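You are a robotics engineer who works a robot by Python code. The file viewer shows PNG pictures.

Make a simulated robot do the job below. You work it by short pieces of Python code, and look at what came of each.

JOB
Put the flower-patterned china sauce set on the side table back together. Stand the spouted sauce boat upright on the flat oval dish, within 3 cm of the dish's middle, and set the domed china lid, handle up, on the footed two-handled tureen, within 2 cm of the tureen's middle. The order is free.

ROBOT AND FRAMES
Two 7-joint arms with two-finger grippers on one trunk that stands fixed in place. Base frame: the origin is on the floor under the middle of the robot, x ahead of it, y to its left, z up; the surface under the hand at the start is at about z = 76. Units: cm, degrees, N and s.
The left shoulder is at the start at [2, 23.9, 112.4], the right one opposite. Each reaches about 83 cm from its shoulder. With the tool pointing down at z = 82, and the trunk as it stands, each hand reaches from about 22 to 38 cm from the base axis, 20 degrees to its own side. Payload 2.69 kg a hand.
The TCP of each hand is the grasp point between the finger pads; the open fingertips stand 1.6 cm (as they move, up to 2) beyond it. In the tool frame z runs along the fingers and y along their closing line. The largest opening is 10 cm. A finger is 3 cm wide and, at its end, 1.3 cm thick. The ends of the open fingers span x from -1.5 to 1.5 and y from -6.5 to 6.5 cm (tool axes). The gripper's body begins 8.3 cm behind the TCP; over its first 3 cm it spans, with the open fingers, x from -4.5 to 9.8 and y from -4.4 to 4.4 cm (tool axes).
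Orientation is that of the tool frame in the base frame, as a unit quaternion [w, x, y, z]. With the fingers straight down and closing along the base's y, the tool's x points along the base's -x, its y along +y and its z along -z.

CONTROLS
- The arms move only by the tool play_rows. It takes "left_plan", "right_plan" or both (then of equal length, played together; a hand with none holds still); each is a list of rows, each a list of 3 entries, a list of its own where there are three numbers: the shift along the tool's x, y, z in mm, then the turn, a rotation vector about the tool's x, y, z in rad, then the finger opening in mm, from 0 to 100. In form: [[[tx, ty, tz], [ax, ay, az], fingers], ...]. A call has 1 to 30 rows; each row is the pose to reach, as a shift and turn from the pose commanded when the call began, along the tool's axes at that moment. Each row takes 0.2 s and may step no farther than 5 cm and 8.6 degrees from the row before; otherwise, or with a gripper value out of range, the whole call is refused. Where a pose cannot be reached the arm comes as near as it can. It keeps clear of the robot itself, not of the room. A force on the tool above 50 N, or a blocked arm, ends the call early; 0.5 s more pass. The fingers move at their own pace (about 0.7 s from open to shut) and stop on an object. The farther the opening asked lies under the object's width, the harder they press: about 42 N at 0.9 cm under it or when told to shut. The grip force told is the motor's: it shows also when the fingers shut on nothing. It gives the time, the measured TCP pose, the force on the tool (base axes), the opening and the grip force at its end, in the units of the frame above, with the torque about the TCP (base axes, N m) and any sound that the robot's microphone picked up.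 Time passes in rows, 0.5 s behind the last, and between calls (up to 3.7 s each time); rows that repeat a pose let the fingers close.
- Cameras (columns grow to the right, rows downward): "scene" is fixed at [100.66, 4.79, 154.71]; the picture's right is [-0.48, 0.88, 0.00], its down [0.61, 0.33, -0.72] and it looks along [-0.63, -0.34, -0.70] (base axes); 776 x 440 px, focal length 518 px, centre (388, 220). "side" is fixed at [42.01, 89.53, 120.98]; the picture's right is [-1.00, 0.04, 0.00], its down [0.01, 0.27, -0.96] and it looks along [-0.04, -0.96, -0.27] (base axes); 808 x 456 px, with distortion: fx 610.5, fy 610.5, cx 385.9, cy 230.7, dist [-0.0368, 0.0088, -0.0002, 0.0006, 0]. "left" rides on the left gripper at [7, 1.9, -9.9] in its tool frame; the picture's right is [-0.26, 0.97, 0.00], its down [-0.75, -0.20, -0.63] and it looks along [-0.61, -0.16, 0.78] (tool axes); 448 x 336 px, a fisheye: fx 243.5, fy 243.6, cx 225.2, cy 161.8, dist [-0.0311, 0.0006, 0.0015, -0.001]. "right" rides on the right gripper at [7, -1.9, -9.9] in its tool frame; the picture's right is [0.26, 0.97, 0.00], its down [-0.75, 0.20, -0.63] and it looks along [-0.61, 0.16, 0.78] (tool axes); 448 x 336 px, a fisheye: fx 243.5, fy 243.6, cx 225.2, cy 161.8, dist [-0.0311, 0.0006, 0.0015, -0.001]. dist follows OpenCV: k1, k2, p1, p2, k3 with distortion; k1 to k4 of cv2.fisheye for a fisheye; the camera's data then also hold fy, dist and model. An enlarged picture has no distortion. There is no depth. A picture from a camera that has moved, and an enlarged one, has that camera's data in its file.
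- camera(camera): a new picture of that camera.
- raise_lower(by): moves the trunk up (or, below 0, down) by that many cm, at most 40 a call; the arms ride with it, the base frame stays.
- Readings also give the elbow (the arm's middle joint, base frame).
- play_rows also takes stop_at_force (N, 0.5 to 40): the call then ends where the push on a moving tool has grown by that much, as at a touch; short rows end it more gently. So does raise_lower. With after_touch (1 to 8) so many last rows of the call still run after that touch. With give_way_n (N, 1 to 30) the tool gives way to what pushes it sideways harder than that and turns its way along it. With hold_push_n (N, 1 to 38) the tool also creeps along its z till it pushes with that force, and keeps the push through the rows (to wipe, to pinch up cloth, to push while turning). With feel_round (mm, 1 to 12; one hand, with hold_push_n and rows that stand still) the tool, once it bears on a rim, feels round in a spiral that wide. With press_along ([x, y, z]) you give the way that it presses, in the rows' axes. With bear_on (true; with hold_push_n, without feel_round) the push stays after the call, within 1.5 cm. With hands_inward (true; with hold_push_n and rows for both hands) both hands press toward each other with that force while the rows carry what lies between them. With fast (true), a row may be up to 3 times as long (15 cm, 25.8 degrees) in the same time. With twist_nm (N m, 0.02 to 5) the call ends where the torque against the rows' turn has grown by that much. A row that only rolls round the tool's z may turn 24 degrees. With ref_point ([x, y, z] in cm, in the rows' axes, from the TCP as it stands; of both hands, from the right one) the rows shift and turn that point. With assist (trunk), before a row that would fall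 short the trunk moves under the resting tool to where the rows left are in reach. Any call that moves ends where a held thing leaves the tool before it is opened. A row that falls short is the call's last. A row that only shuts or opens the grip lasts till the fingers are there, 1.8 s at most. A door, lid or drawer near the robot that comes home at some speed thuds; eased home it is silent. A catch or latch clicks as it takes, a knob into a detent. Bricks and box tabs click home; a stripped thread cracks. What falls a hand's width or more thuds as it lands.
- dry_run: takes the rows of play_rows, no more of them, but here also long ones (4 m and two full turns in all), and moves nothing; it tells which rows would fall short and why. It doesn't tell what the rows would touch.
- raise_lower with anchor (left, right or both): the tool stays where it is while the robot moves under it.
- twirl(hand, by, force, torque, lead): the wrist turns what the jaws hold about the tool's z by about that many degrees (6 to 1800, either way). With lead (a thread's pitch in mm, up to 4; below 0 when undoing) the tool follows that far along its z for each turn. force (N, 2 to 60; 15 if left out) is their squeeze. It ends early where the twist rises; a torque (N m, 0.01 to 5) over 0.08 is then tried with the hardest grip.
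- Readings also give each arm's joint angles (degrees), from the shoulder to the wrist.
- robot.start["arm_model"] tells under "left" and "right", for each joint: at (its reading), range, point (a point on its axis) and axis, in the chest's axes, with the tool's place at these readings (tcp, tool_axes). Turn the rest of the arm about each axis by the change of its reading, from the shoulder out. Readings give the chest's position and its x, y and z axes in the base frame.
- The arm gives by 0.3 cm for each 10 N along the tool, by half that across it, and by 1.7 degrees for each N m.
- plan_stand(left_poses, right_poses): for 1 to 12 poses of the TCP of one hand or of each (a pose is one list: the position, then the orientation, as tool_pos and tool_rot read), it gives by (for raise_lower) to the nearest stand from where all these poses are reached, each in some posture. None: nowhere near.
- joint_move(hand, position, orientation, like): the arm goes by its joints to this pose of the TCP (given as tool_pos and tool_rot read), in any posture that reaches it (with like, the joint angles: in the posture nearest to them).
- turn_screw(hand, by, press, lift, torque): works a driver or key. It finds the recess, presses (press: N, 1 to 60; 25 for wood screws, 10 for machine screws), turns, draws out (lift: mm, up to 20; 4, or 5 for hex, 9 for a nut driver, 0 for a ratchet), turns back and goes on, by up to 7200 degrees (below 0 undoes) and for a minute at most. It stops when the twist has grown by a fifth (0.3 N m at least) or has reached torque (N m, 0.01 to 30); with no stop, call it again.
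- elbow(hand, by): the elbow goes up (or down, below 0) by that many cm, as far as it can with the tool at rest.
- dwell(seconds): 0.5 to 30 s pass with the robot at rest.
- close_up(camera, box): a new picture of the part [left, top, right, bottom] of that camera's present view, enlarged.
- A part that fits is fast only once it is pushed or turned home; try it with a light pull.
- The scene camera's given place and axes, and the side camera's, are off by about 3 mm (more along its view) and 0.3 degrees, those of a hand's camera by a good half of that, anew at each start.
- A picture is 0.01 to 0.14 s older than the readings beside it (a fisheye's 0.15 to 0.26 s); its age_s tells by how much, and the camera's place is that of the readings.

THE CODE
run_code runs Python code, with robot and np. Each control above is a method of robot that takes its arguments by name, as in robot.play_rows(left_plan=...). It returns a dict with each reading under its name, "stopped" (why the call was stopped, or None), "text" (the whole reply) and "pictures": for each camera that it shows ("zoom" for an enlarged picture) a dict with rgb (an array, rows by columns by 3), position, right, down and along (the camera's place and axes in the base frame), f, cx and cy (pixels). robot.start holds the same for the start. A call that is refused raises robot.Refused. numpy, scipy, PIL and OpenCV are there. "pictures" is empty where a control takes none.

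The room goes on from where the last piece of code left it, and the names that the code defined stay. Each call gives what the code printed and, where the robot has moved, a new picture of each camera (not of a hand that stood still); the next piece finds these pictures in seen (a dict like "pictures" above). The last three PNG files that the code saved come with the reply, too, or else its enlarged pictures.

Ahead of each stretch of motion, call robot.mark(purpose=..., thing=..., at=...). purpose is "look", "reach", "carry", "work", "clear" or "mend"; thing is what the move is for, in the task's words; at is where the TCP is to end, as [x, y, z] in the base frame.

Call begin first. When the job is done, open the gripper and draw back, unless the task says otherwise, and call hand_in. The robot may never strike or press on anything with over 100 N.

Request:
begin()

```text
The code runs in /workdir/runs/start0.
clock: 0.0
left_tool_pos: [42.58, -7.35, 103.31]
left_tool_rot: [0.0, 0.0, 1.0, 0.0]
left_contact_force: [-0.6, -0.7, 0.0]
left_torque: [-0.01, -0.01, -0.01]
left_opening: 10.02
left_gripper_force: 0.0
left_joint angles: [115.0, 0.4, 81.0, 81.2, 115.2, 85.7, -102.1]
left_elbow: [31.36, 21.31, 125.56]
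right_tool_pos: [29.73, -35.1, 109.32]
right_tool_rot: [-0.007, 0.0, 1.0, 0.0]
right_contact_force: [-0.2, -0.5, 0.0]
right_torque: [0.02, 0.0, 0.01]
right_opening: 10.0
right_gripper_force: 0.1
right_joint angles: [171.9, -17.3, -36.4, 126.4, 22.1, -59.3, -47.5]
right_elbow: [8.95, -15.84, 142.99]
trunk travel left (down, up): [-35.1, 33.9]
chest position: [1.96, 0.06, 112.28]
chest axes: [[0.9999, 0.0003, -0.0172], [-0.0003, 1.0, 0.0], [0.0172, 0.0, 0.9999]]
at 0 s; pictures: scene, right, left, side
```

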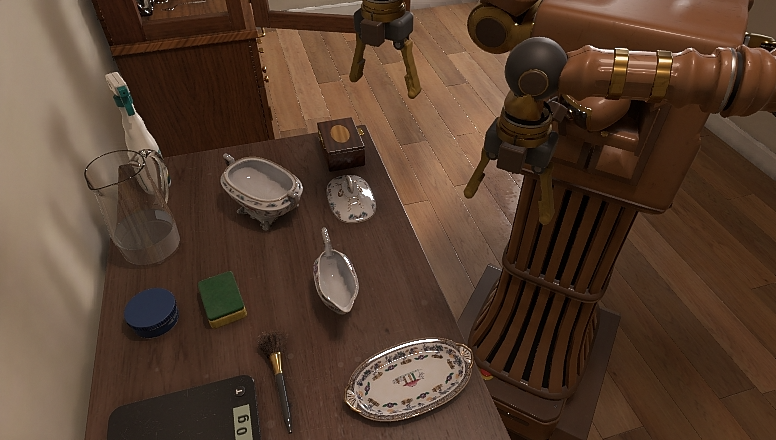

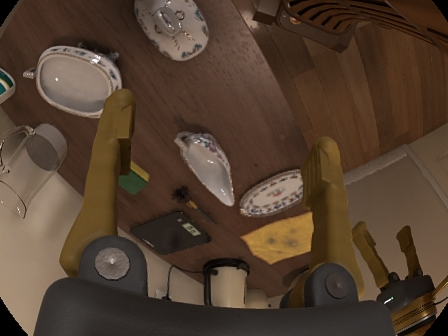

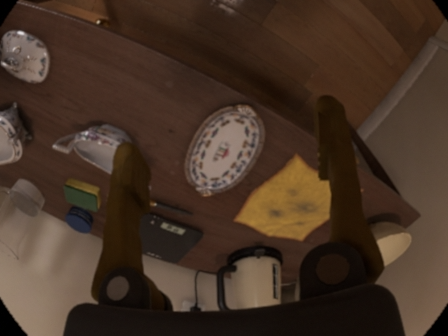

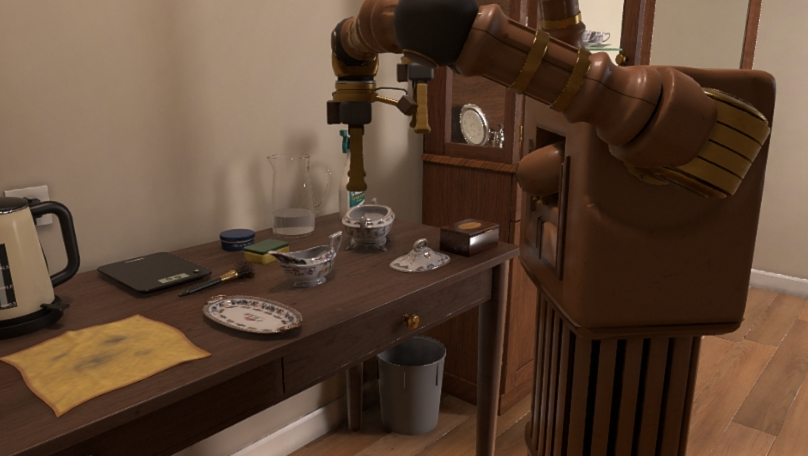

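```python
import numpy as np, json
from PIL import Image
print(robot.start.keys())
for k,v in robot.start['pictures'].items():
    print(k,{a:b for a,b in v.items() if a!='rgb'})
print(robot.start['arm_model'])
Z={}
def zoom(name,cam,box):
    r=robot.close_up(camera=cam,box=box)
    p=r['pictures']['zoom']; Z[name]=p
    print(name,p['rgb'].shape,{a:b for a,b in p.items() if a!='rgb'})
    Image.fromarray(p['rgb']).save(name+'.png')
    return p
zoom('s_boat','scene',[280,215,400,325]);
zoom('s_lid','scene',[305,155,395,235]);
zoom('s_tur','scene',[205,135,320,240]);
```

```text
dict_keys(['stopped', 'text', 'clock', 'left_tool_pos', 'left_tool_rot', 'left_contact_force', 'left_torque', 'left_opening', 'left_gripper_force', 'left_joint angles', 'left_elbow', 'right_tool_pos', 'right_tool_rot', 'right_contact_force', 'right_torque', 'right_opening', 'right_gripper_force', 'right_joint angles', 'right_elbow', 'trunk travel left (down, up)', 'chest position', 'chest axes', 'pictures', 'arm_model'])
scene {'position': array([100.66,   4.79, 154.71]), 'right': array([-0.4781,  0.8783,  0.    ]), 'down': array([ 0.6138,  0.3341, -0.7152]), 'along': array([-0.6282, -0.342 , -0.6989]), 'f': 518.2, 'cx': 388.0, 'cy': 220.0, 'age_s': 0.102}
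right {'position': array([ 22.81, -36.74, 119.06]), 'right': array([-0.2573,  0.9664,  0.006 ]), 'down': array([0.7604, 0.1986, 0.6183]), 'along': array([ 0.5963,  0.1635, -0.786 ]), 'f': 243.5, 'cx': 225.2, 'cy': 161.8, 'fy': 243.6, 'dist': array([-0.0311,  0.0006,  0.0015, -0.001 ]), 'model': 'fisheye', 'age_s': 0.195}
left {'position': array([ 35.49,  -5.43, 113.49]), 'right': array([0.2582, 0.9661, 0.0022]), 'down': array([ 0.7507, -0.202 ,  0.6289]), 'along': array([ 0.608 , -0.1608, -0.7774]), 'f': 243.5, 'cx': 225.2, 'cy': 161.8, 'fy': 243.6, 'dist': array([-0.0311,  0.0006,  0.0015, -0.001 ]), 'model': 'fisheye', 'age_s': 0.228}
side {'position': array([ 42.01,  89.53, 120.98]), 'right': array([-0.9991,  0.0413,  0.    ]), 'down': array([ 0.011 ,  0.2658, -0.964 ]), 'along': array([-0.0398, -0.9631, -0.266 ]), 'f': 610.5, 'cx': 385.9, 'cy': 230.7, 'fy': 610.5, 'dist': array([-0.0368,  0.0088, -0.0002,  0.0006,  0.    ]), 'model': 'radial', 'age_s': 0.119}
{'left': {'at': [115.0, 0.44, 80.98, 81.2, 115.17, 85.7, -102.14], 'range': [[-66.0, 170.0], [-23.0, 147.0], [-147.0, 147.0], [2.0, 144.0], [-164.0, 164.0], [-115.0, 115.0], [-172.0, 172.0]], 'point': [[0.06, 16.98, 0.04], [0.06, 23.89, 0.04], [8.75, 23.96, 4.28], [29.26, 21.22, 13.76], [33.88, 12.4, 14.45], [38.17, -7.32, 13.06], [38.36, -7.32, 7.56]], 'axis': [[0.0, -1.0, 0.0], [-0.4382, 0.0, 0.8989], [-0.8988, -0.0078, -0.4382], [0.4317, 0.1568, -0.8883], [-0.2123, 0.9748, 0.0689], [0.977, 0.2104, 0.0332], [-0.0338, -0.001, 0.9994]], 'slides': [False, False, False, False, False, False, False], 'tcp': [38.87, -7.3, -7.43], 'tool_axes': [[-0.9994, -0.0001, -0.0338], [-0.0002, 1.0, 0.001], [0.0338, 0.001, -0.9994]]}, 'right': {'at': [171.91, -17.34, -36.39, 126.4, 22.12, -59.27, -47.51], 'range': [[-66.0, 170.0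], [-23.0, 147.0], [-147.0, 147.0], [2.0, 144.0], [-164.0, 164.0], [-115.0, 115.0], [-172.0, 172.0]], 'point': [[0.06, -16.97, 0.04], [0.06, -23.88, 0.04], [1.2, -20.99, 9.21], [6.29, -15.94, 30.81], [13.64, -22.25, 28.42], [25.59, -35.06, 18.28], [25.69, -35.04, 12.79]], 'axis': [[0.0, -1.0, 0.0], [0.9923, 0.0, -0.1236], [0.118, 0.298, 0.9472], [0.559, 0.7684, -0.3114], [0.5905, -0.6327, -0.5011], [-0.7371, -0.6756, -0.0156], [0.0192, 0.0021, -0.9998]], 'slides': [False, False, False, False, False, False, False], 'tcp': [25.98, -35.01, -2.21], 'tool_axes': [[-0.9998, -0.0002, -0.0192], [-0.0002, 1.0, 0.0021], [0.0192, 0.0021, -0.9998]]}}
s_boat (440, 776, 3) {'position': array([100.66,   4.79, 154.71]), 'right': array([-0.4781,  0.8783,  0.    ]), 'down': array([ 0.6138,  0.3341, -0.7152]), 'along': array([-0.6282, -0.342 , -0.6989]), 'f': 2073.0, 'cx': 580.0, 'cy': 20.0, 'age_s': 0.102}
s_lid (440, 776, 3) {'position': array([100.66,   4.79, 154.71]), 'right': array([-0.4781,  0.8783,  0.    ]), 'down': array([ 0.6138,  0.3341, -0.7152]), 'along': array([-0.6282, -0.342 , -0.6989]), 'f': 2850.3, 'cx': 597.0, 'cy': 357.5, 'age_s': 0.102}
s_tur (440, 776, 3) {'position': array([100.66,   4.79, 154.71]), 'right': array([-0.4781,  0.8783,  0.    ]), 'down': array([ 0.6138,  0.3341, -0.7152]), 'along': array([-0.6282, -0.342 , -0.6989]), 'f': 2171.7, 'cx': 913.9, 'cy': 356.2, 'age_s': 0.102}
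at 0 s; pictures: s_boat.png, s_lid.png, s_tur.png
```

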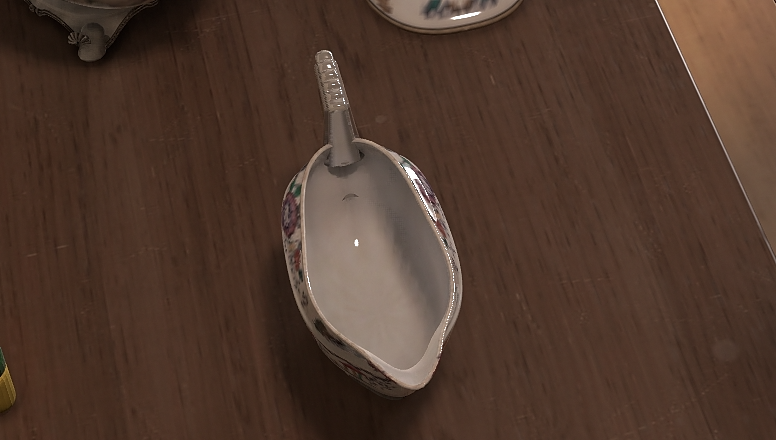

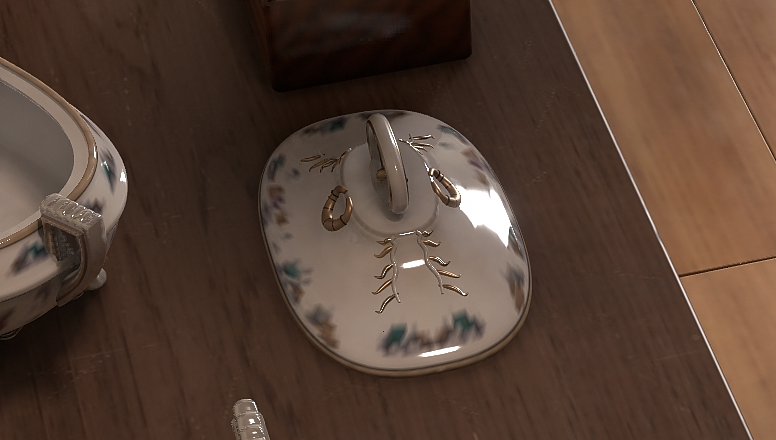

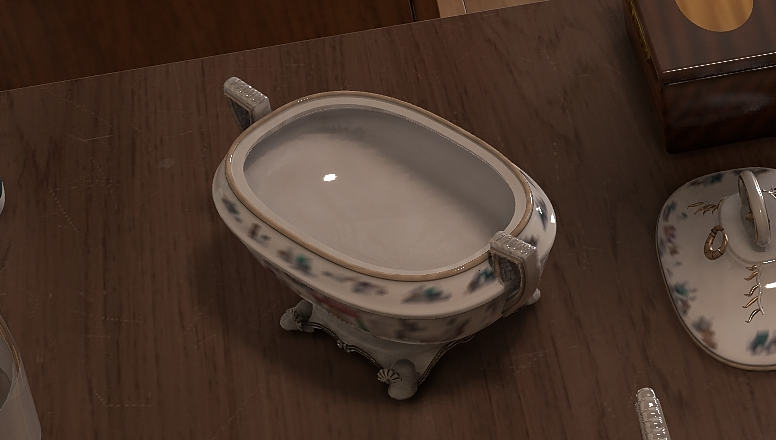

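```python
zoom('d_boat','side',[250,220,370,300]);
zoom('d_lid','side',[375,225,465,285]);
zoom('d_tur','side',[325,185,415,260]);
```

```text
d_boat (455, 808, 3) {'position': array([ 42.01,  89.53, 120.98]), 'right': array([-0.9991,  0.0413,  0.    ]), 'down': array([ 0.011 ,  0.2658, -0.964 ]), 'along': array([-0.0398, -0.9631, -0.266 ]), 'f': 3465.3, 'cx': 835.7, 'cy': 61.0, 'age_s': 0.119}
d_lid (455, 808, 3) {'position': array([ 42.01,  89.53, 120.98]), 'right': array([-0.9991,  0.0413,  0.    ]), 'down': array([ 0.011 ,  0.2658, -0.964 ]), 'along': array([-0.0398, -0.9631, -0.266 ]), 'f': 4633.7, 'cx': 144.9, 'cy': 43.0, 'age_s': 0.119}
d_tur (455, 808, 3) {'position': array([ 42.01,  89.53, 120.98]), 'right': array([-0.9991,  0.0413,  0.    ]), 'down': array([ 0.011 ,  0.2658, -0.964 ]), 'along': array([-0.0398, -0.9631, -0.266 ]), 'f': 3703.7, 'cx': 500.5, 'cy': 277.2, 'age_s': 0.119}
at 0 s; pictures: d_boat.png, d_lid.png, d_tur.png
```

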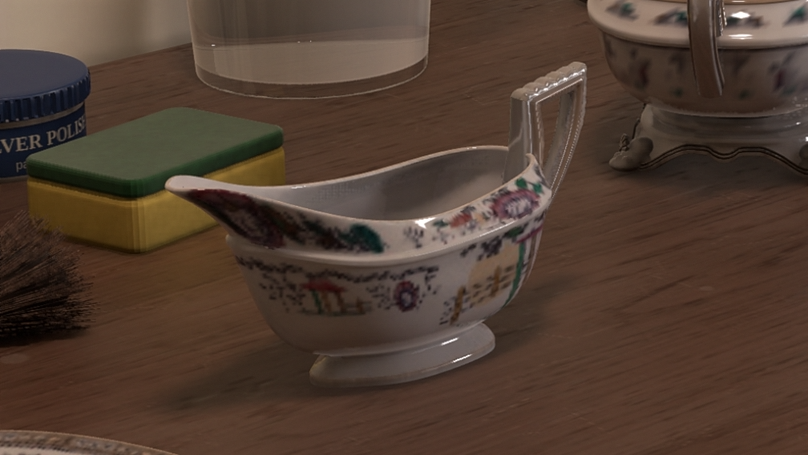

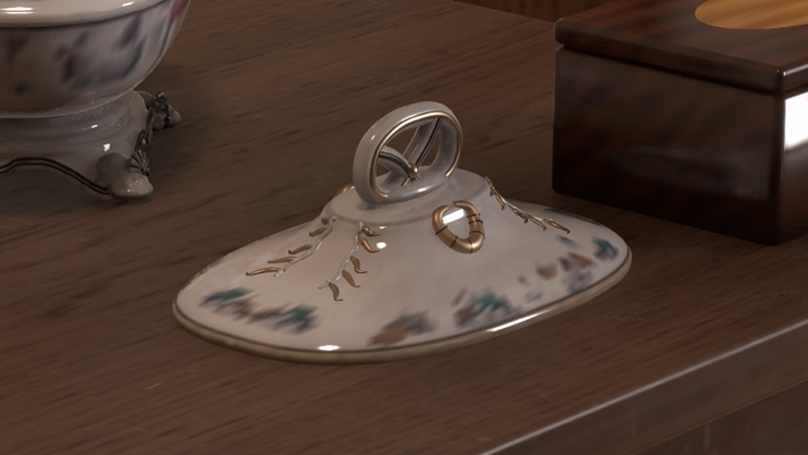

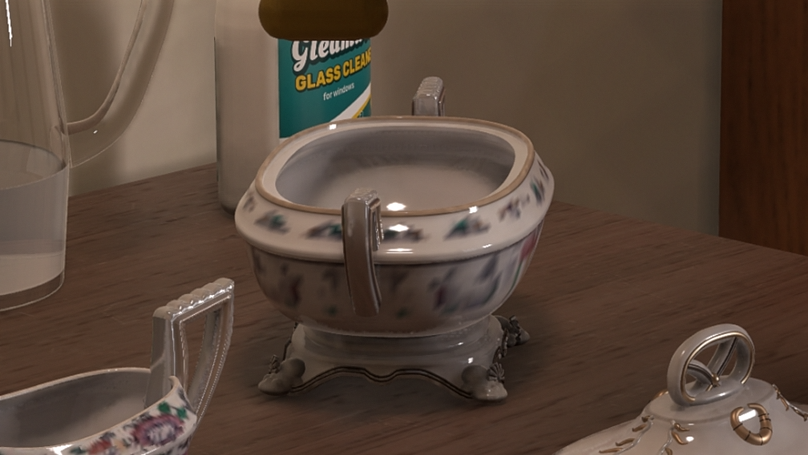

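```python
zoom('s_dish','scene',[335,325,485,430]);
zoom('d_dish','side',[190,280,320,345]);
zoom('l_dish','left',[170,90,290,210]);
```

```text
s_dish (440, 776, 3) {'position': array([100.66,   4.79, 154.71]), 'right': array([-0.4781,  0.8783,  0.    ]), 'down': array([ 0.6138,  0.3341, -0.7152]), 'along': array([-0.6282, -0.342 , -0.6989]), 'f': 2171.7, 'cx': 295.8, 'cy': -440.0, 'age_s': 0.102}
d_dish (455, 808, 3) {'position': array([ 42.01,  89.53, 120.98]), 'right': array([-0.9991,  0.0413,  0.    ]), 'down': array([ 0.011 ,  0.2658, -0.964 ]), 'along': array([-0.0398, -0.9631, -0.266 ]), 'f': 3763.3, 'cx': 1214.3, 'cy': -278.6, 'age_s': 0.119}
l_dish (448, 448, 3) {'position': array([ 35.49,  -5.43, 113.49]), 'right': array([0.2582, 0.9661, 0.0022]), 'down': array([ 0.7507, -0.202 ,  0.6289]), 'along': array([ 0.608 , -0.1608, -0.7774]), 'f': 858.4, 'cx': 205.0, 'cy': 269.6, 'age_s': 0.228}
at 0 s; pictures: s_dish.png, d_dish.png, l_dish.png
```

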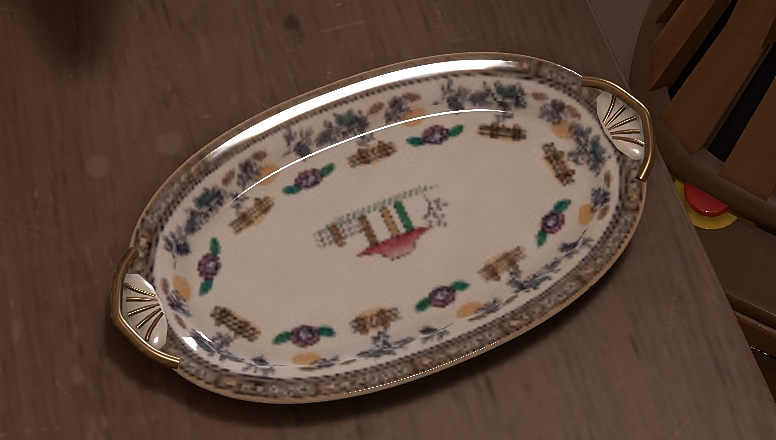

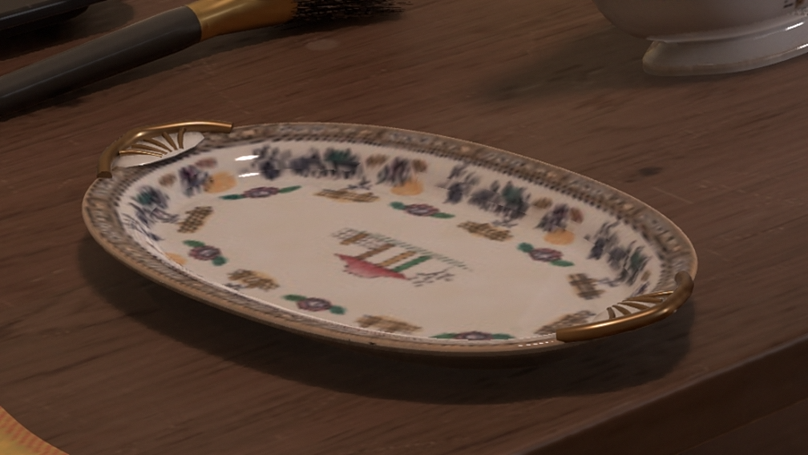

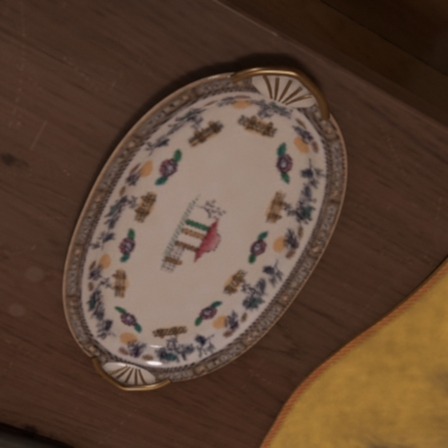

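```python
zoom('r_boat','right',[150,110,270,220]);
zoom('r_lid','right',[120,0,230,80]);
zoom('r_tur','right',[10,25,140,130]);
```

```text
r_boat (448, 448, 3) {'position': array([ 22.81, -36.74, 119.06]), 'right': array([-0.2573,  0.9664,  0.006 ]), 'down': array([0.7604, 0.1986, 0.6183]), 'along': array([ 0.5963,  0.1635, -0.786 ]), 'f': 865.7, 'cx': 283.0, 'cy': 211.2, 'age_s': 0.195}
r_lid (448, 448, 3) {'position': array([ 22.81, -36.74, 119.06]), 'right': array([-0.2573,  0.9664,  0.006 ]), 'down': array([0.7604, 0.1986, 0.6183]), 'along': array([ 0.5963,  0.1635, -0.786 ]), 'f': 753.4, 'cx': 430.1, 'cy': 686.4, 'age_s': 0.195}
r_tur (448, 448, 3) {'position': array([ 22.81, -36.74, 119.06]), 'right': array([-0.2573,  0.9664,  0.006 ]), 'down': array([0.7604, 0.1986, 0.6183]), 'along': array([ 0.5963,  0.1635, -0.786 ]), 'f': 363.8, 'cx': 581.9, 'cy': 433.8, 'age_s': 0.195}
at 0 s; pictures: r_boat.png, r_lid.png, r_tur.png
```

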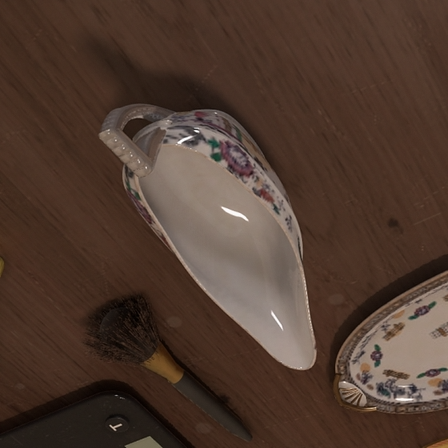

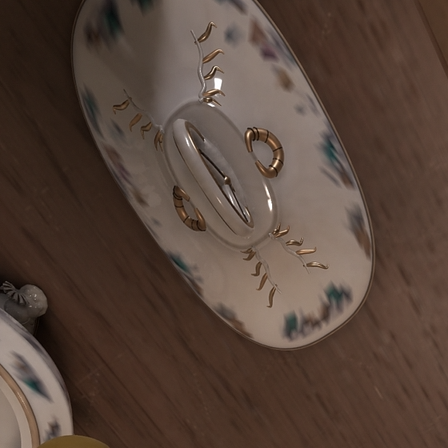

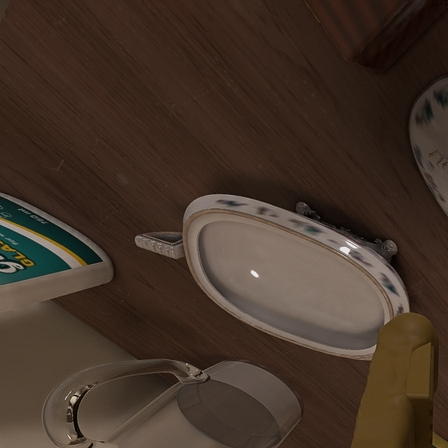

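```python
def ray(p,u,v):
    d=p['along']+p['right']*(u-p['cx'])/p['f']+p['down']*(v-p['cy'])/p['f']
    return np.array(p['position'],float),d/np.linalg.norm(d)
def proj(p,X):
    d=np.asarray(X,float)-p['position']
    z=d@p['along']
    return np.stack([p['cx']+p['f']*(d@p['right'])/z,p['cy']+p['f']*(d@p['down'])/z],-1)
def tri(*obs,label=''):
    A=np.zeros((3,3));b=np.zeros(3);R=[]
    for n,u,v in obs:
        o,d=ray(Z[n],u,v);M=np.eye(3)-np.outer(d,d);A+=M;b+=M@o;R.append((o,M))
    X=np.linalg.solve(A,b)
    print(label,X.round(2),'res',[round(float(np.linalg.norm(M@(X-o))),2) for o,M in R])
    return X
def onz(n,u,v,z):
    o,d=ray(Z[n],u,v);return o+d*(z-o[2])/d[2]
tri(('s_boat',410,387),('d_boat',170,182),('r_boat',307,367),label='spout tip')
tri(('s_boat',323,53),('d_boat',580,65),('r_boat',102,133),label='handle top rear')
tri(('s_boat',337,106),('d_boat',520,93),('r_boat',143,168),label='handle top front')
tri(('s_lid',381,174),('d_lid',412,172),('r_lid',227,180),label='lid handle hub')
tri(('s_lid',379,120),('d_lid',415,105),label='lid handle top')
tri(('s_tur',231,80),('d_tur',433,78),('r_tur',137,240),label='tureen far handle')
tri(('s_tur',529,253),('d_tur',358,201),label='tureen near handle')
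tri(('s_dish',582,78),('d_dish',685,274),('l_dish',232,76),label='dish h1')
tri(('s_dish',642,180),('d_dish',558,337),('l_dish',327,120),label='dish h2')
tri(('s_dish',135,250),('d_dish',232,128),('l_dish',94,358),label='dish h3')
tri(('s_dish',180,364),('d_dish',103,176),('l_dish',169,383),label='dish h4')
tri(('s_dish',396,248),('d_dish',366,268),('l_dish',209,241),label='dish roof')
tri(('s_dish',442,296),('d_dish',316,303),('l_dish',258,247),label='dish flower')
tri(('s_dish',307,178),('d_dish',421,209),('l_dish',127,245),label='dish flower')
tri(('s_dish',435,135),('d_dish',545,254),('l_dish',169,167),label='dish flower')
tri(('s_dish',304,336),('d_dish',205,252),('l_dish',209,313),label='dish flower')
```

```text
spout tip [ 60.02 -25.25  84.94] res [0.05, 0.34, 0.33]
handle top rear [ 46.24 -38.85  85.39] res [0.21, 0.3, 0.23]
handle top front [ 48.34 -36.73  84.8 ] res [0.21, 0.43, 0.34]
lid handle hub [ 28.14 -44.44  79.78] res [0.14, 0.23, 0.33]
lid handle top [ 28.1  -44.63  82.13] res [0.3, 0.3]
tureen far handle [ 38.01 -69.86  86.03] res [0.13, 0.39, 0.29]
tureen near handle [ 41.72 -48.11  86.13] res [0.1, 0.1]
dish h1 [52.71 -8.4  78.08] res [0.28, 0.08, 0.29]
dish h2 [55.86 -4.59 78.06] res [0.35, 0.1, 0.4]
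dish h3 [ 67.78 -20.35  78.04] res [0.23, 0.11, 0.29]
dish h4 [ 70.84 -16.64  78.05] res [0.34, 0.12, 0.41]
dish roof [ 62.3  -11.98  76.83] res [0.31, 0.04, 0.31]
dish flower [63.29 -9.53 76.89] res [0.3, 0.03, 0.31]
dish flower [ 61.38 -16.34  76.88] res [0.23, 0.09, 0.25]
dish flower [ 57.23 -12.74  76.9 ] res [0.26, 0.08, 0.28]
dish flower [ 67.2  -13.34  76.88] res [0.24, 0.05, 0.26]
at 0 s; pictures: none, as the robot has not moved
```

```python
import cv2
def grid_img(name,scale=2,step=50,crop=None):
    im=Z[name]['rgb'].copy()
    im=np.clip((im/255.)**0.7*255,0,255).astype(np.uint8)
    x0=y0=0
    if crop: 
        x0,y0,x1,y1=crop; im=im[y0:y1,x0:x1]
    im=cv2.resize(im,None,fx=scale,fy=scale,interpolation=cv2.INTER_CUBIC)
    h,w=im.shape[:2]
    for u in range(0,2000,step):
        U=int((u-x0+.5)*scale)
        if 0<=U<w:
            cv2.putText(im,str(u),(U+2,12),0,0.4,(255,255,0),1)
            for v in range(0,2000,step):
                V=int((v-y0+.5)*scale)
                if 0<=V<h: cv2.drawMarker(im,(U,V),(0,255,0),cv2.MARKER_CROSS,6,1)
    for v in range(0,2000,step):
        V=int((v-y0+.5)*scale)
        if 0<=V<h: cv2.putText(im,str(v),(0,V-2),0,0.4,(255,255,0),1)
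    return im
Image.fromarray(grid_img('d_boat',2.5,50,(140,40,620,410))).save('g1.png')
Image.fromarray(grid_img('s_tur',3,50,(190,60,580,410))).save('g2.png')
Image.fromarray(grid_img('d_tur',3,50,(210,60,580,410))).save('g3.png')
```

```text
at 0 s; pictures: g1.png, g2.png, g3.png
```

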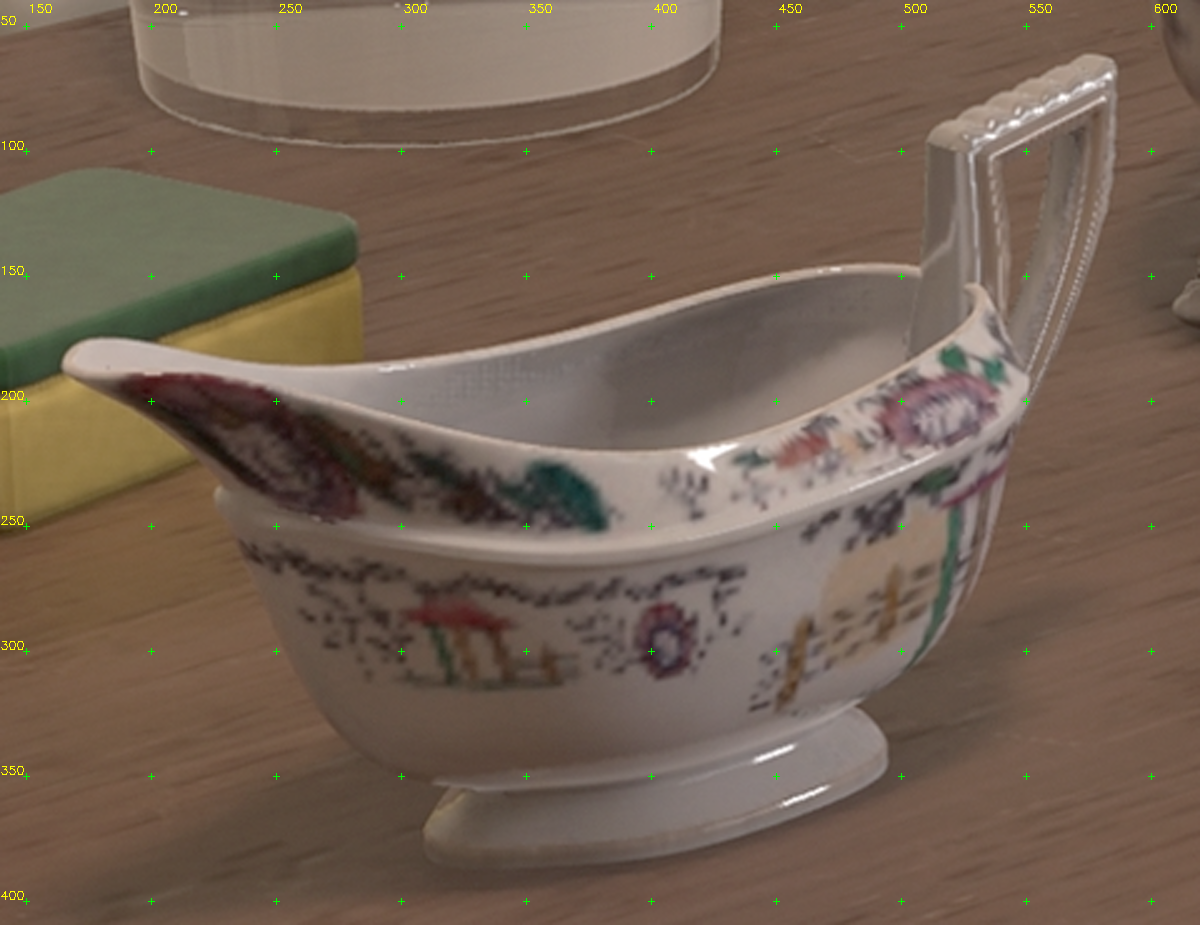

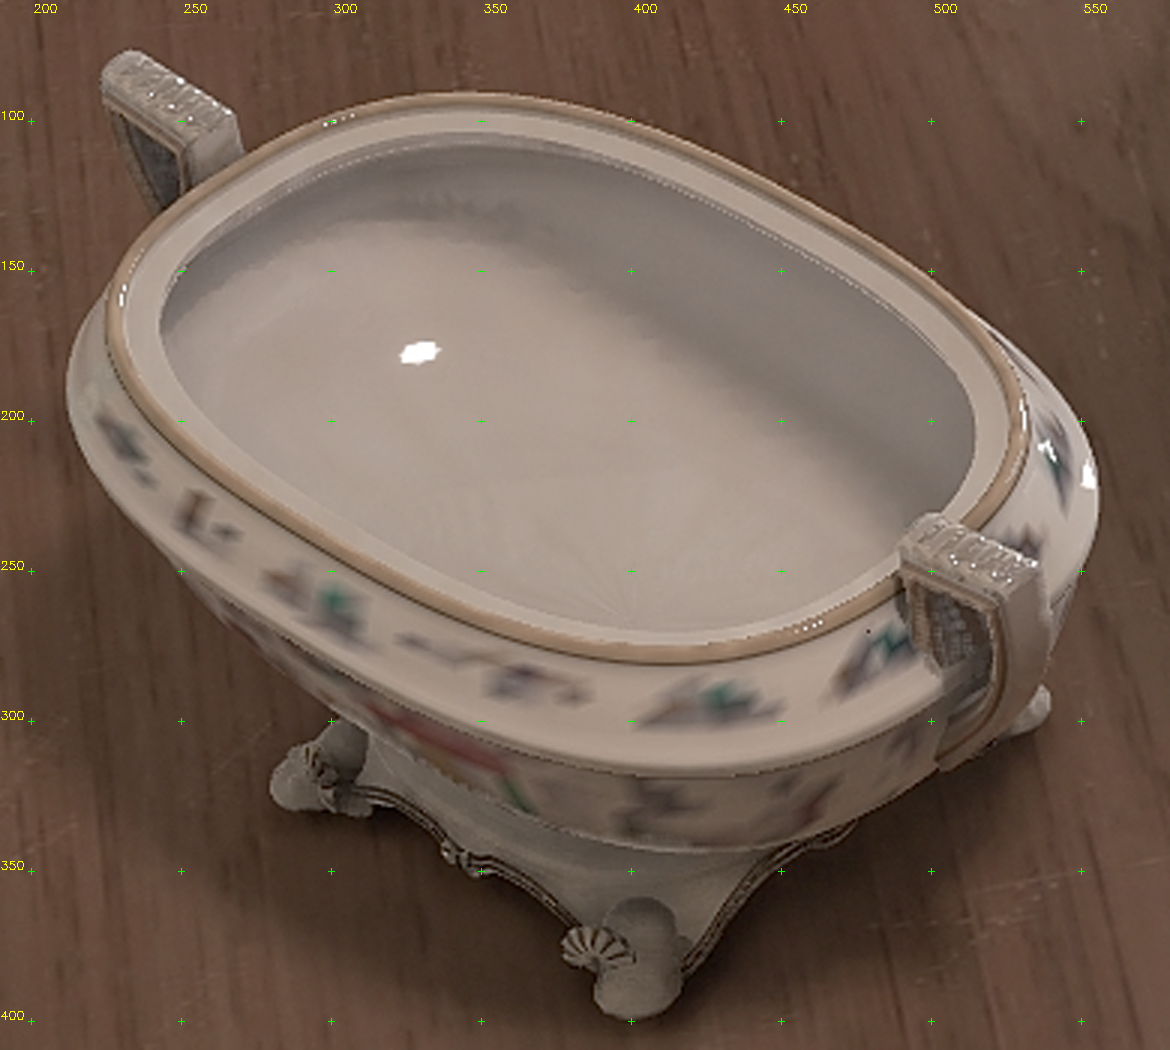

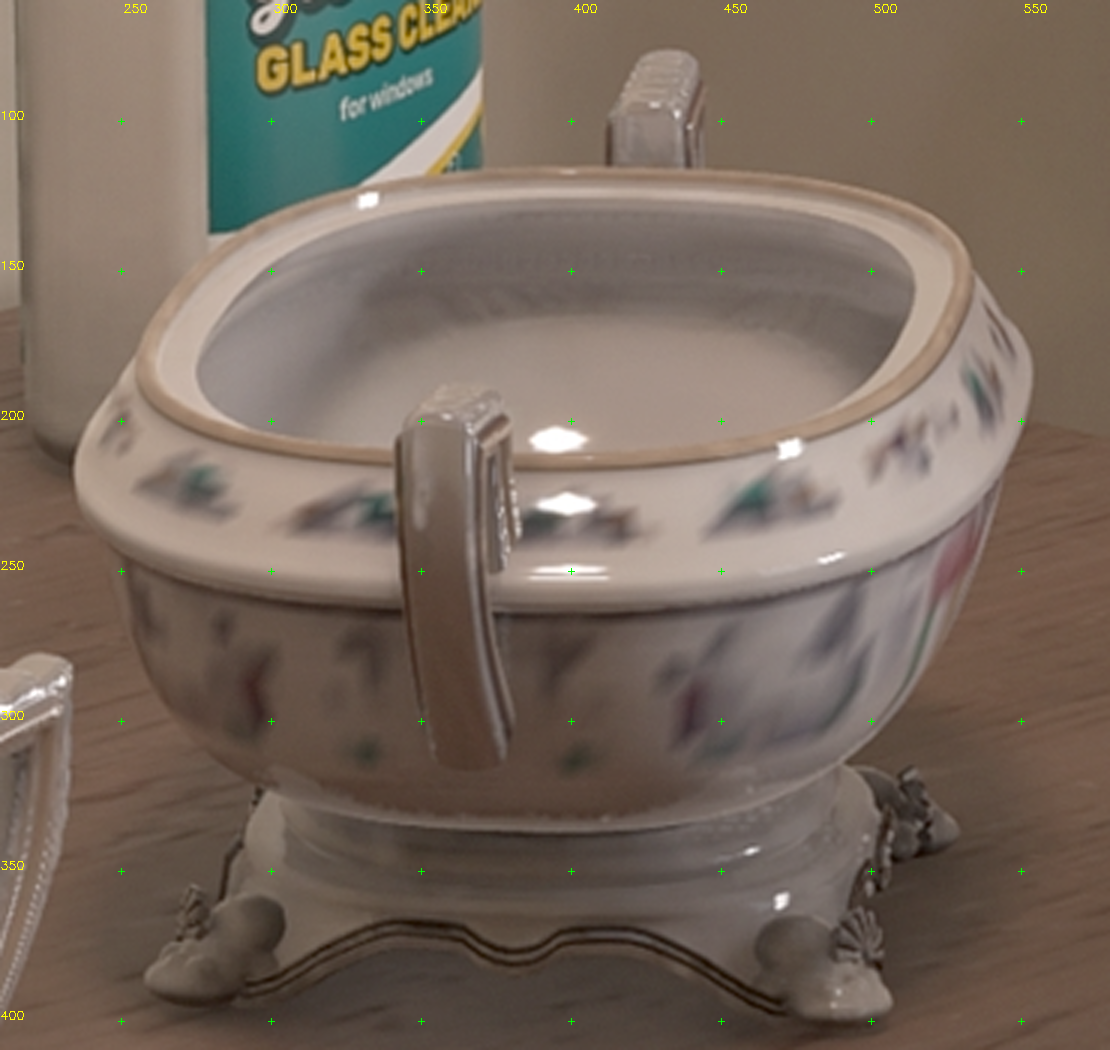

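```python
Image.fromarray(grid_img('s_lid',3,50,(230,90,560,400))).save('g1.png')
Image.fromarray(grid_img('d_lid',2.5,50,(150,80,650,380))).save('g2.png')
a=grid_img('r_lid',2.5,50,(50,0,400,370)); b=grid_img('r_tur',3,50,(120,170,420,380))
c=np.zeros((a.shape[0]+b.shape[0],max(a.shape[1],b.shape[1]),3),np.uint8);c[:a.shape[0],:a.shape[1]]=a;c[a.shape[0]:,:b.shape[1]]=b
print(a.shape)
Image.fromarray(c).save('g3.png')
```

```text
(925, 875, 3)
at 0 s; pictures: g1.png, g2.png, g3.png
```

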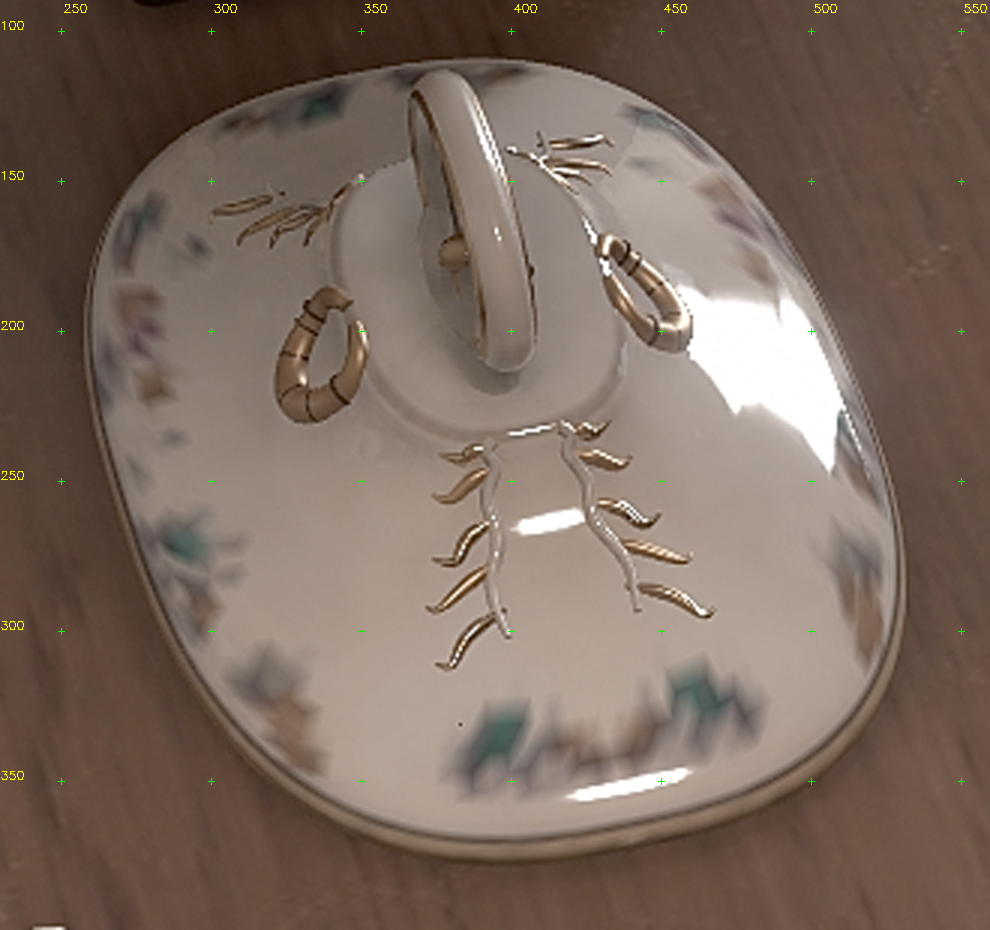

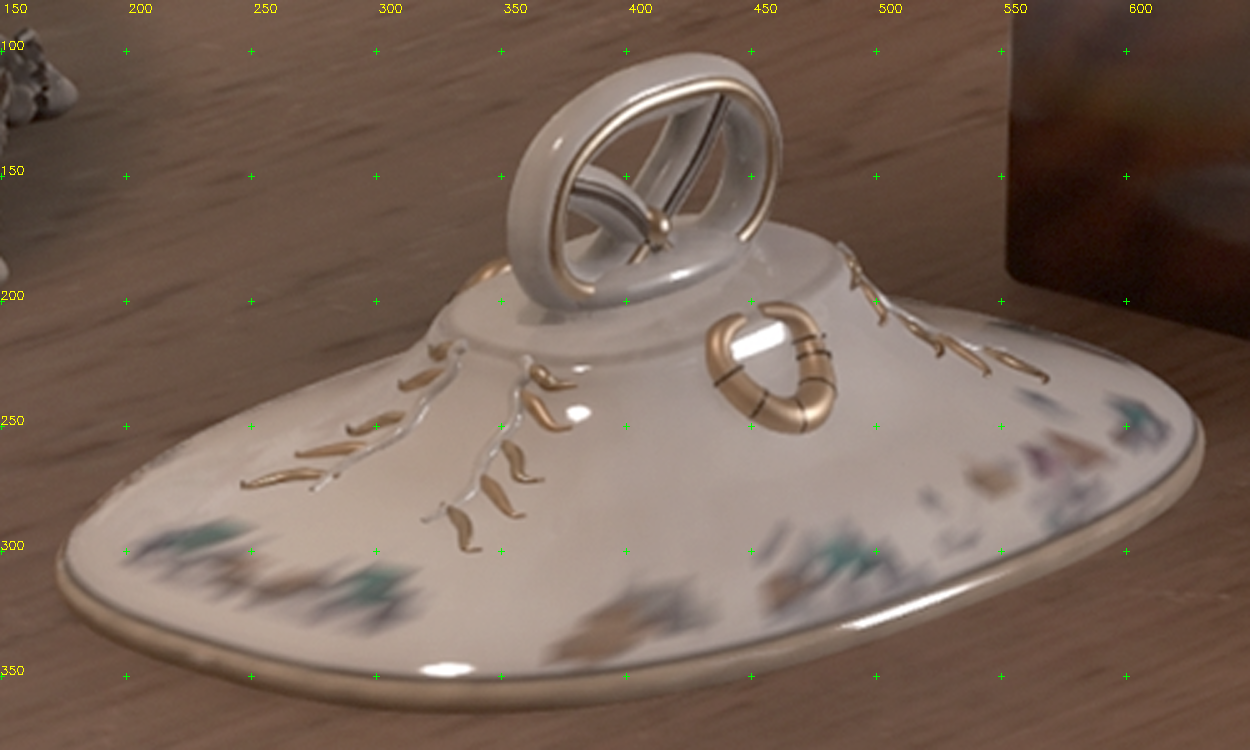

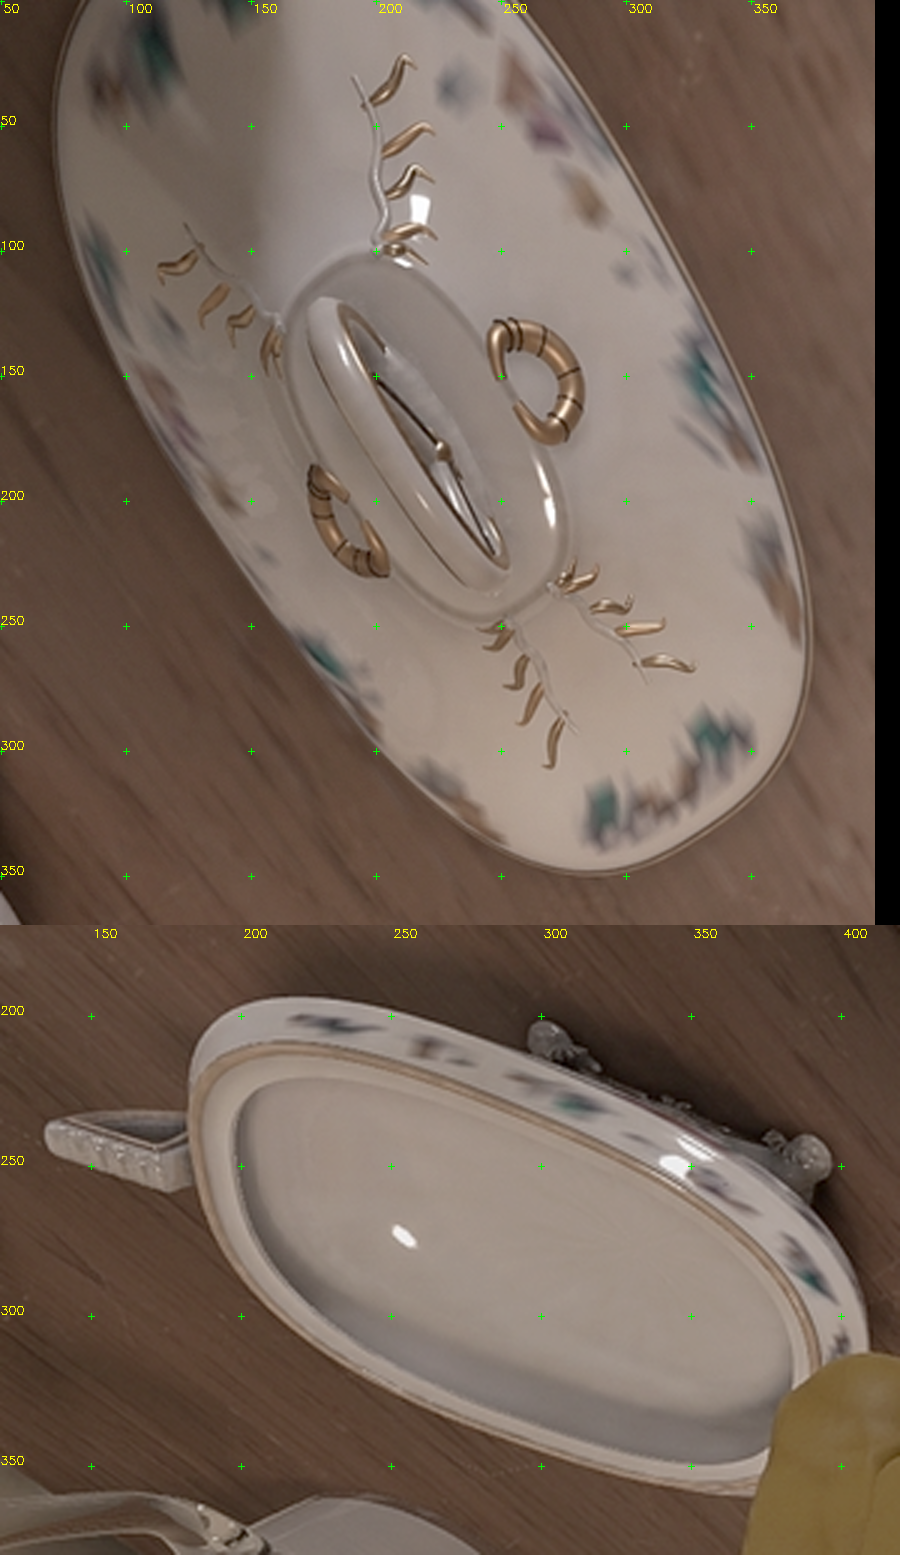

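```python
from scipy.optimize import least_squares
from scipy.spatial.transform import Rotation as Rot
def G(n,U,V):
    x0,y0,s={'s_lid':(230,90,3),'d_lid':(150,80,2.5),'r_lid':(50,0,2.5),'s_tur':(190,60,3),'d_tur':(210,60,3),'r_tur':(120,170-925/3,3),'d_boat':(140,40,2.5)}[n]
    return (n,x0+U/s,y0+V/s)
PTS={}
L=[((437,667),(242,485),(545,767)),((712,611),(479,550),(694,665)),((691,556),(523,516),(663,621)),((659,516),(542,480),(632,596)),((428,610),(297,455),(518,724)),((508,636),(313,490),(577,732)),((637,610),(424,520),(648,684)),((610,142),(1046,380),(414,66)),((610,172),(988,373),(434,133))]
for i,(s,d,r) in enumerate(L): PTS['leaf%d'%i]=[G('s_lid',*s),G('d_lid',*d),G('r_lid',*r)]
PTS['hub']=[G('d_lid',660,226),G('r_lid',443,449)]
PTS['spout']=[('s_boat',410,388),('d_boat',170,182),('r_boat',307,367)]
PTS['hrear']=[('s_boat',323,53),('d_boat',580,65),('r_boat',102,134)]
PTS['hfront']=[('s_boat',337,108),('d_boat',520,96),('r_boat',144,171)]
PTS['turfar']=[G('s_tur',122,62),G('d_tur',670,55),G('r_tur',50,1137)]
PTS['turnear']=[G('s_tur',1018,582),G('d_tur',440,412)]
PTS['h1']=[('s_dish',582,78),('d_dish',685,274),('l_dish',232,76)]
PTS['h2']=[('s_dish',642,180),('d_dish',558,337),('l_dish',327,120)]
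PTS['h3']=[('s_dish',135,250),('d_dish',232,128),('l_dish',94,358)]
PTS['h4']=[('s_dish',180,364),('d_dish',103,176),('l_dish',169,383)]
PTS['f1']=[('s_dish',442,296),('d_dish',316,303),('l_dish',258,247)]
PTS['f2']=[('s_dish',307,178),('d_dish',421,209),('l_dish',127,245)]
PTS['f3']=[('s_dish',435,135),('d_dish',545,254),('l_dish',169,167)]
PTS['f4']=[('s_dish',304,336),('d_dish',205,252),('l_dish',209,313),('r_boat',432,373)]
PTS['f5']=[('s_dish',210,265),('d_dish',262,192),('l_dish',129,319),('r_boat',376,356)]
CUR={'tur':[G('s_tur',*p) for p in [(115,320),(128,265),(175,207),(250,158),(340,117),(470,97),(600,115),(720,163),(850,235),(960,312),(1010,375),(1021,430),(1000,490),(880,590),(800,630),(690,655),(590,645),(480,613),(370,562),(250,495),(160,425),(125,375)]]+
 [G('d_tur',*p) for p in [(145,375),(160,325),(215,260),(290,213),(400,183),(520,172),(640,171),(760,177),(870,195),(940,230),(963,275),(945,335),(900,390),(830,428),(720,453),(600,461),(380,456),(280,446),(190,420)]]+
 [G('r_tur',*p) for p in [(195,1120),(215,1070),(290,1049),(400,1067),(500,1100),(600,1143),(700,1200),(780,1272),(812,1350),(700,1488),(600,1466),(500,1433),(400,1390),(300,1325),(230,1245),(203,1180)]],
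 'lid':[G('s_lid',*p) for p in [(90,330),(100,420),(135,540),(185,660),(250,750),(330,805),(420,830),(520,838),(620,826),(720,800),(820,747),(880,670),(898,580),(883,490),(845,390),(790,270),(720,160),(640,92),(540,63),(330,72),(230,105),(140,175),(100,250)]]+
 [G('d_lid',*p) for p in [(65,560),(100,600),(200,645),(330,672),(480,680),(620,668),(780,632),(900,594),(1020,553),(1120,507),(1185,455),(1195,420)]]+
 [G('r_lid',*p) for p in [(85,10),(58,120),(72,250),(110,365),(290,640),(390,760),(490,840),(590,872),(680,848),(770,775),(805,680),(795,560),(745,410),(680,280),(610,145),(540,35)]]}
CAM={'s':0,'d':1,'r':2,'l':3}
def adj(n,c):
    p=dict(Z[n]);k=CAM[n[0]];t=c[6*k:6*k+3];w=c[6*k+3:6*k+6]
    B=np.stack([p['right'],p['down'],p['along']],1)
    p['position']=p['position']+B@t
    B2=B@Rot.from_rotvec(np.radians(w)).as_matrix()
    p['right'],p['down'],p['along']=B2.T
    return p
TH=np.linspace(0,2*np.pi,361)
def curve(q,th=TH):
    x,y,z,ang,a,b,n=q
    r=(np.abs(np.cos(th)/a)**n+np.abs(np.sin(th)/b)**n)**(-1/n)
    an=th+np.radians(ang)
    return np.stack([x+r*np.cos(an),y+r*np.sin(an),z+0*th],1)
def cdist(P,uv):
    A=P[:-1];D=P[1:]-A;t=np.clip(((uv-A)*D).sum(1)/(D*D).sum(1),0,1)
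    E=uv-A-D*t[:,None];d=np.linalg.norm(E,axis=1);i=d.argmin()
    return d[i]*np.sign(D[i,0]*E[i,1]-D[i,1]*E[i,0])
import io,contextlib
def bundle(PTS,CUR,Q0):
    with contextlib.redirect_stdout(io.StringIO()): X0=[tri(*o) for o in PTS.values()]
    x0=np.concatenate([np.zeros(24)]+X0+[Q0[k] for k in CUR])
    sig=np.array([.3,.3,.5,.3,.3,.3]*2+[.17,.17,.25,.17,.17,.17]*2)
    def res(x):
        c=x[:24];r=list(c/sig);P={n:adj(n,c) for n in Z};i=24
        for o in PTS.values():
            X=x[i:i+3];i+=3
            for n,u,v in o:
                p=P[n];r+=list((proj(p,X)-[u,v])*((X-p['position'])@p['along'])/p['f']/0.07)
        for k,o in CUR.items():
            q=x[i:i+7];i+=7;C=curve(q);PC={n:proj(P[n],C) for n in set(a[0] for a in o)}
            for n,u,v in o:
                p=P[n];r.append(cdist(PC[n],np.array([u,v]))*((q[:3]-p['position'])@p['along'])/p['f']/0.07)
        return np.array(r)
    s=least_squares(res,x0,loss='soft_l1',max_nfev=40)
    x=s.x;print('rms',np.sqrt((s.fun**2).mean()));print(x[:24].reshape(4,6).round(2));i=24;out={}
    for k in PTS: out[k]=x[i:i+3];i+=3
    for k in CUR: out[k]=x[i:i+7];i+=7
    for k in out: print(k,out[k].round(2))
    return x[:24],out
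cadj,B=bundle(PTS,CUR,{'tur':[40,-59,84.5,80,8,5.5,2.5],'lid':[28,-44.5,76.5,45,7.7,5.3,2.5]})
```

```text
code8:42: RuntimeWarning: divide by zero encountered in power
  r=(np.abs(np.cos(th)/a)**n+np.abs(np.sin(th)/b)**n)**(-1/n)
code5:8: RuntimeWarning: invalid value encountered in matmul
  return np.stack([p['cx']+p['f']*(d@p['right'])/z,p['cy']+p['f']*(d@p['down'])/z],-1)
code5:8: RuntimeWarning: invalid value encountered in divide
  return np.stack([p['cx']+p['f']*(d@p['right'])/z,p['cy']+p['f']*(d@p['down'])/z],-1)
rms 0.5526283350835558
[[-0.1  -0.07  0.59 -0.07 -0.16 -0.02]
 [-0.04 -0.04 -0.11 -0.07  0.14  0.04]
 [-0.05  0.12 -0.04 -0.07 -0.04  0.  ]
 [ 0.06 -0.15  0.02  0.18  0.05 -0.03]]
leaf0 [ 33.2  -42.31  77.21]
leaf1 [ 30.59 -39.68  77.24]
leaf2 [ 29.98 -40.38  77.42]
leaf3 [ 29.7  -41.01  77.64]
leaf4 [ 32.5  -42.89  77.39]
leaf5 [ 32.37 -41.74  77.32]
leaf6 [ 31.15 -40.5   77.34]
leaf7 [ 23.05 -45.78  77.28]
leaf8 [ 23.82 -45.32  77.51]
hub [ 27.99 -44.32  79.77]
spout [ 60.03 -25.42  84.9 ]
hrear [ 46.27 -38.99  85.35]
hfront [ 48.43 -36.81  84.72]
turfar [ 38.   -70.19  85.84]
turnear [ 41.57 -48.56  85.9 ]
h1 [52.59 -8.57 77.86]
h2 [55.71 -4.75 77.84]
h3 [ 67.67 -20.5   77.84]
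h4 [ 70.72 -16.77  77.84]
f1 [63.16 -9.68 76.7 ]
f2 [ 61.27 -16.5   76.66]
f3 [ 57.12 -12.91  76.68]
f4 [ 67.08 -13.48  76.69]
f5 [ 66.33 -18.03  76.69]
tur [ 39.78 -59.37  84.65  81.19   8.38   5.41   2.6 ]
lid [ 28.17 -44.73  76.35  44.76   8.     5.02   2.63]
at 0 s; pictures: none, as the robot has not moved
```

```python
Image.fromarray(grid_img('s_boat',3,50,(250,30,500,420))).save('g1.png')
Image.fromarray(grid_img('r_boat',3,50,(80,80,350,390))).save('g2.png')
zoom('l_boat','left',[45,105,160,195]);
```

```text
l_boat (448, 448, 3) {'position': array([ 35.49,  -5.43, 113.49]), 'right': array([0.2582, 0.9661, 0.0022]), 'down': array([ 0.7507, -0.202 ,  0.6289]), 'along': array([ 0.608 , -0.1608, -0.7774]), 'f': 649.9, 'cx': 626.6, 'cy': 265.7, 'age_s': 0.228}
at 0 s; pictures: g1.png, g2.png, l_boat.png
```

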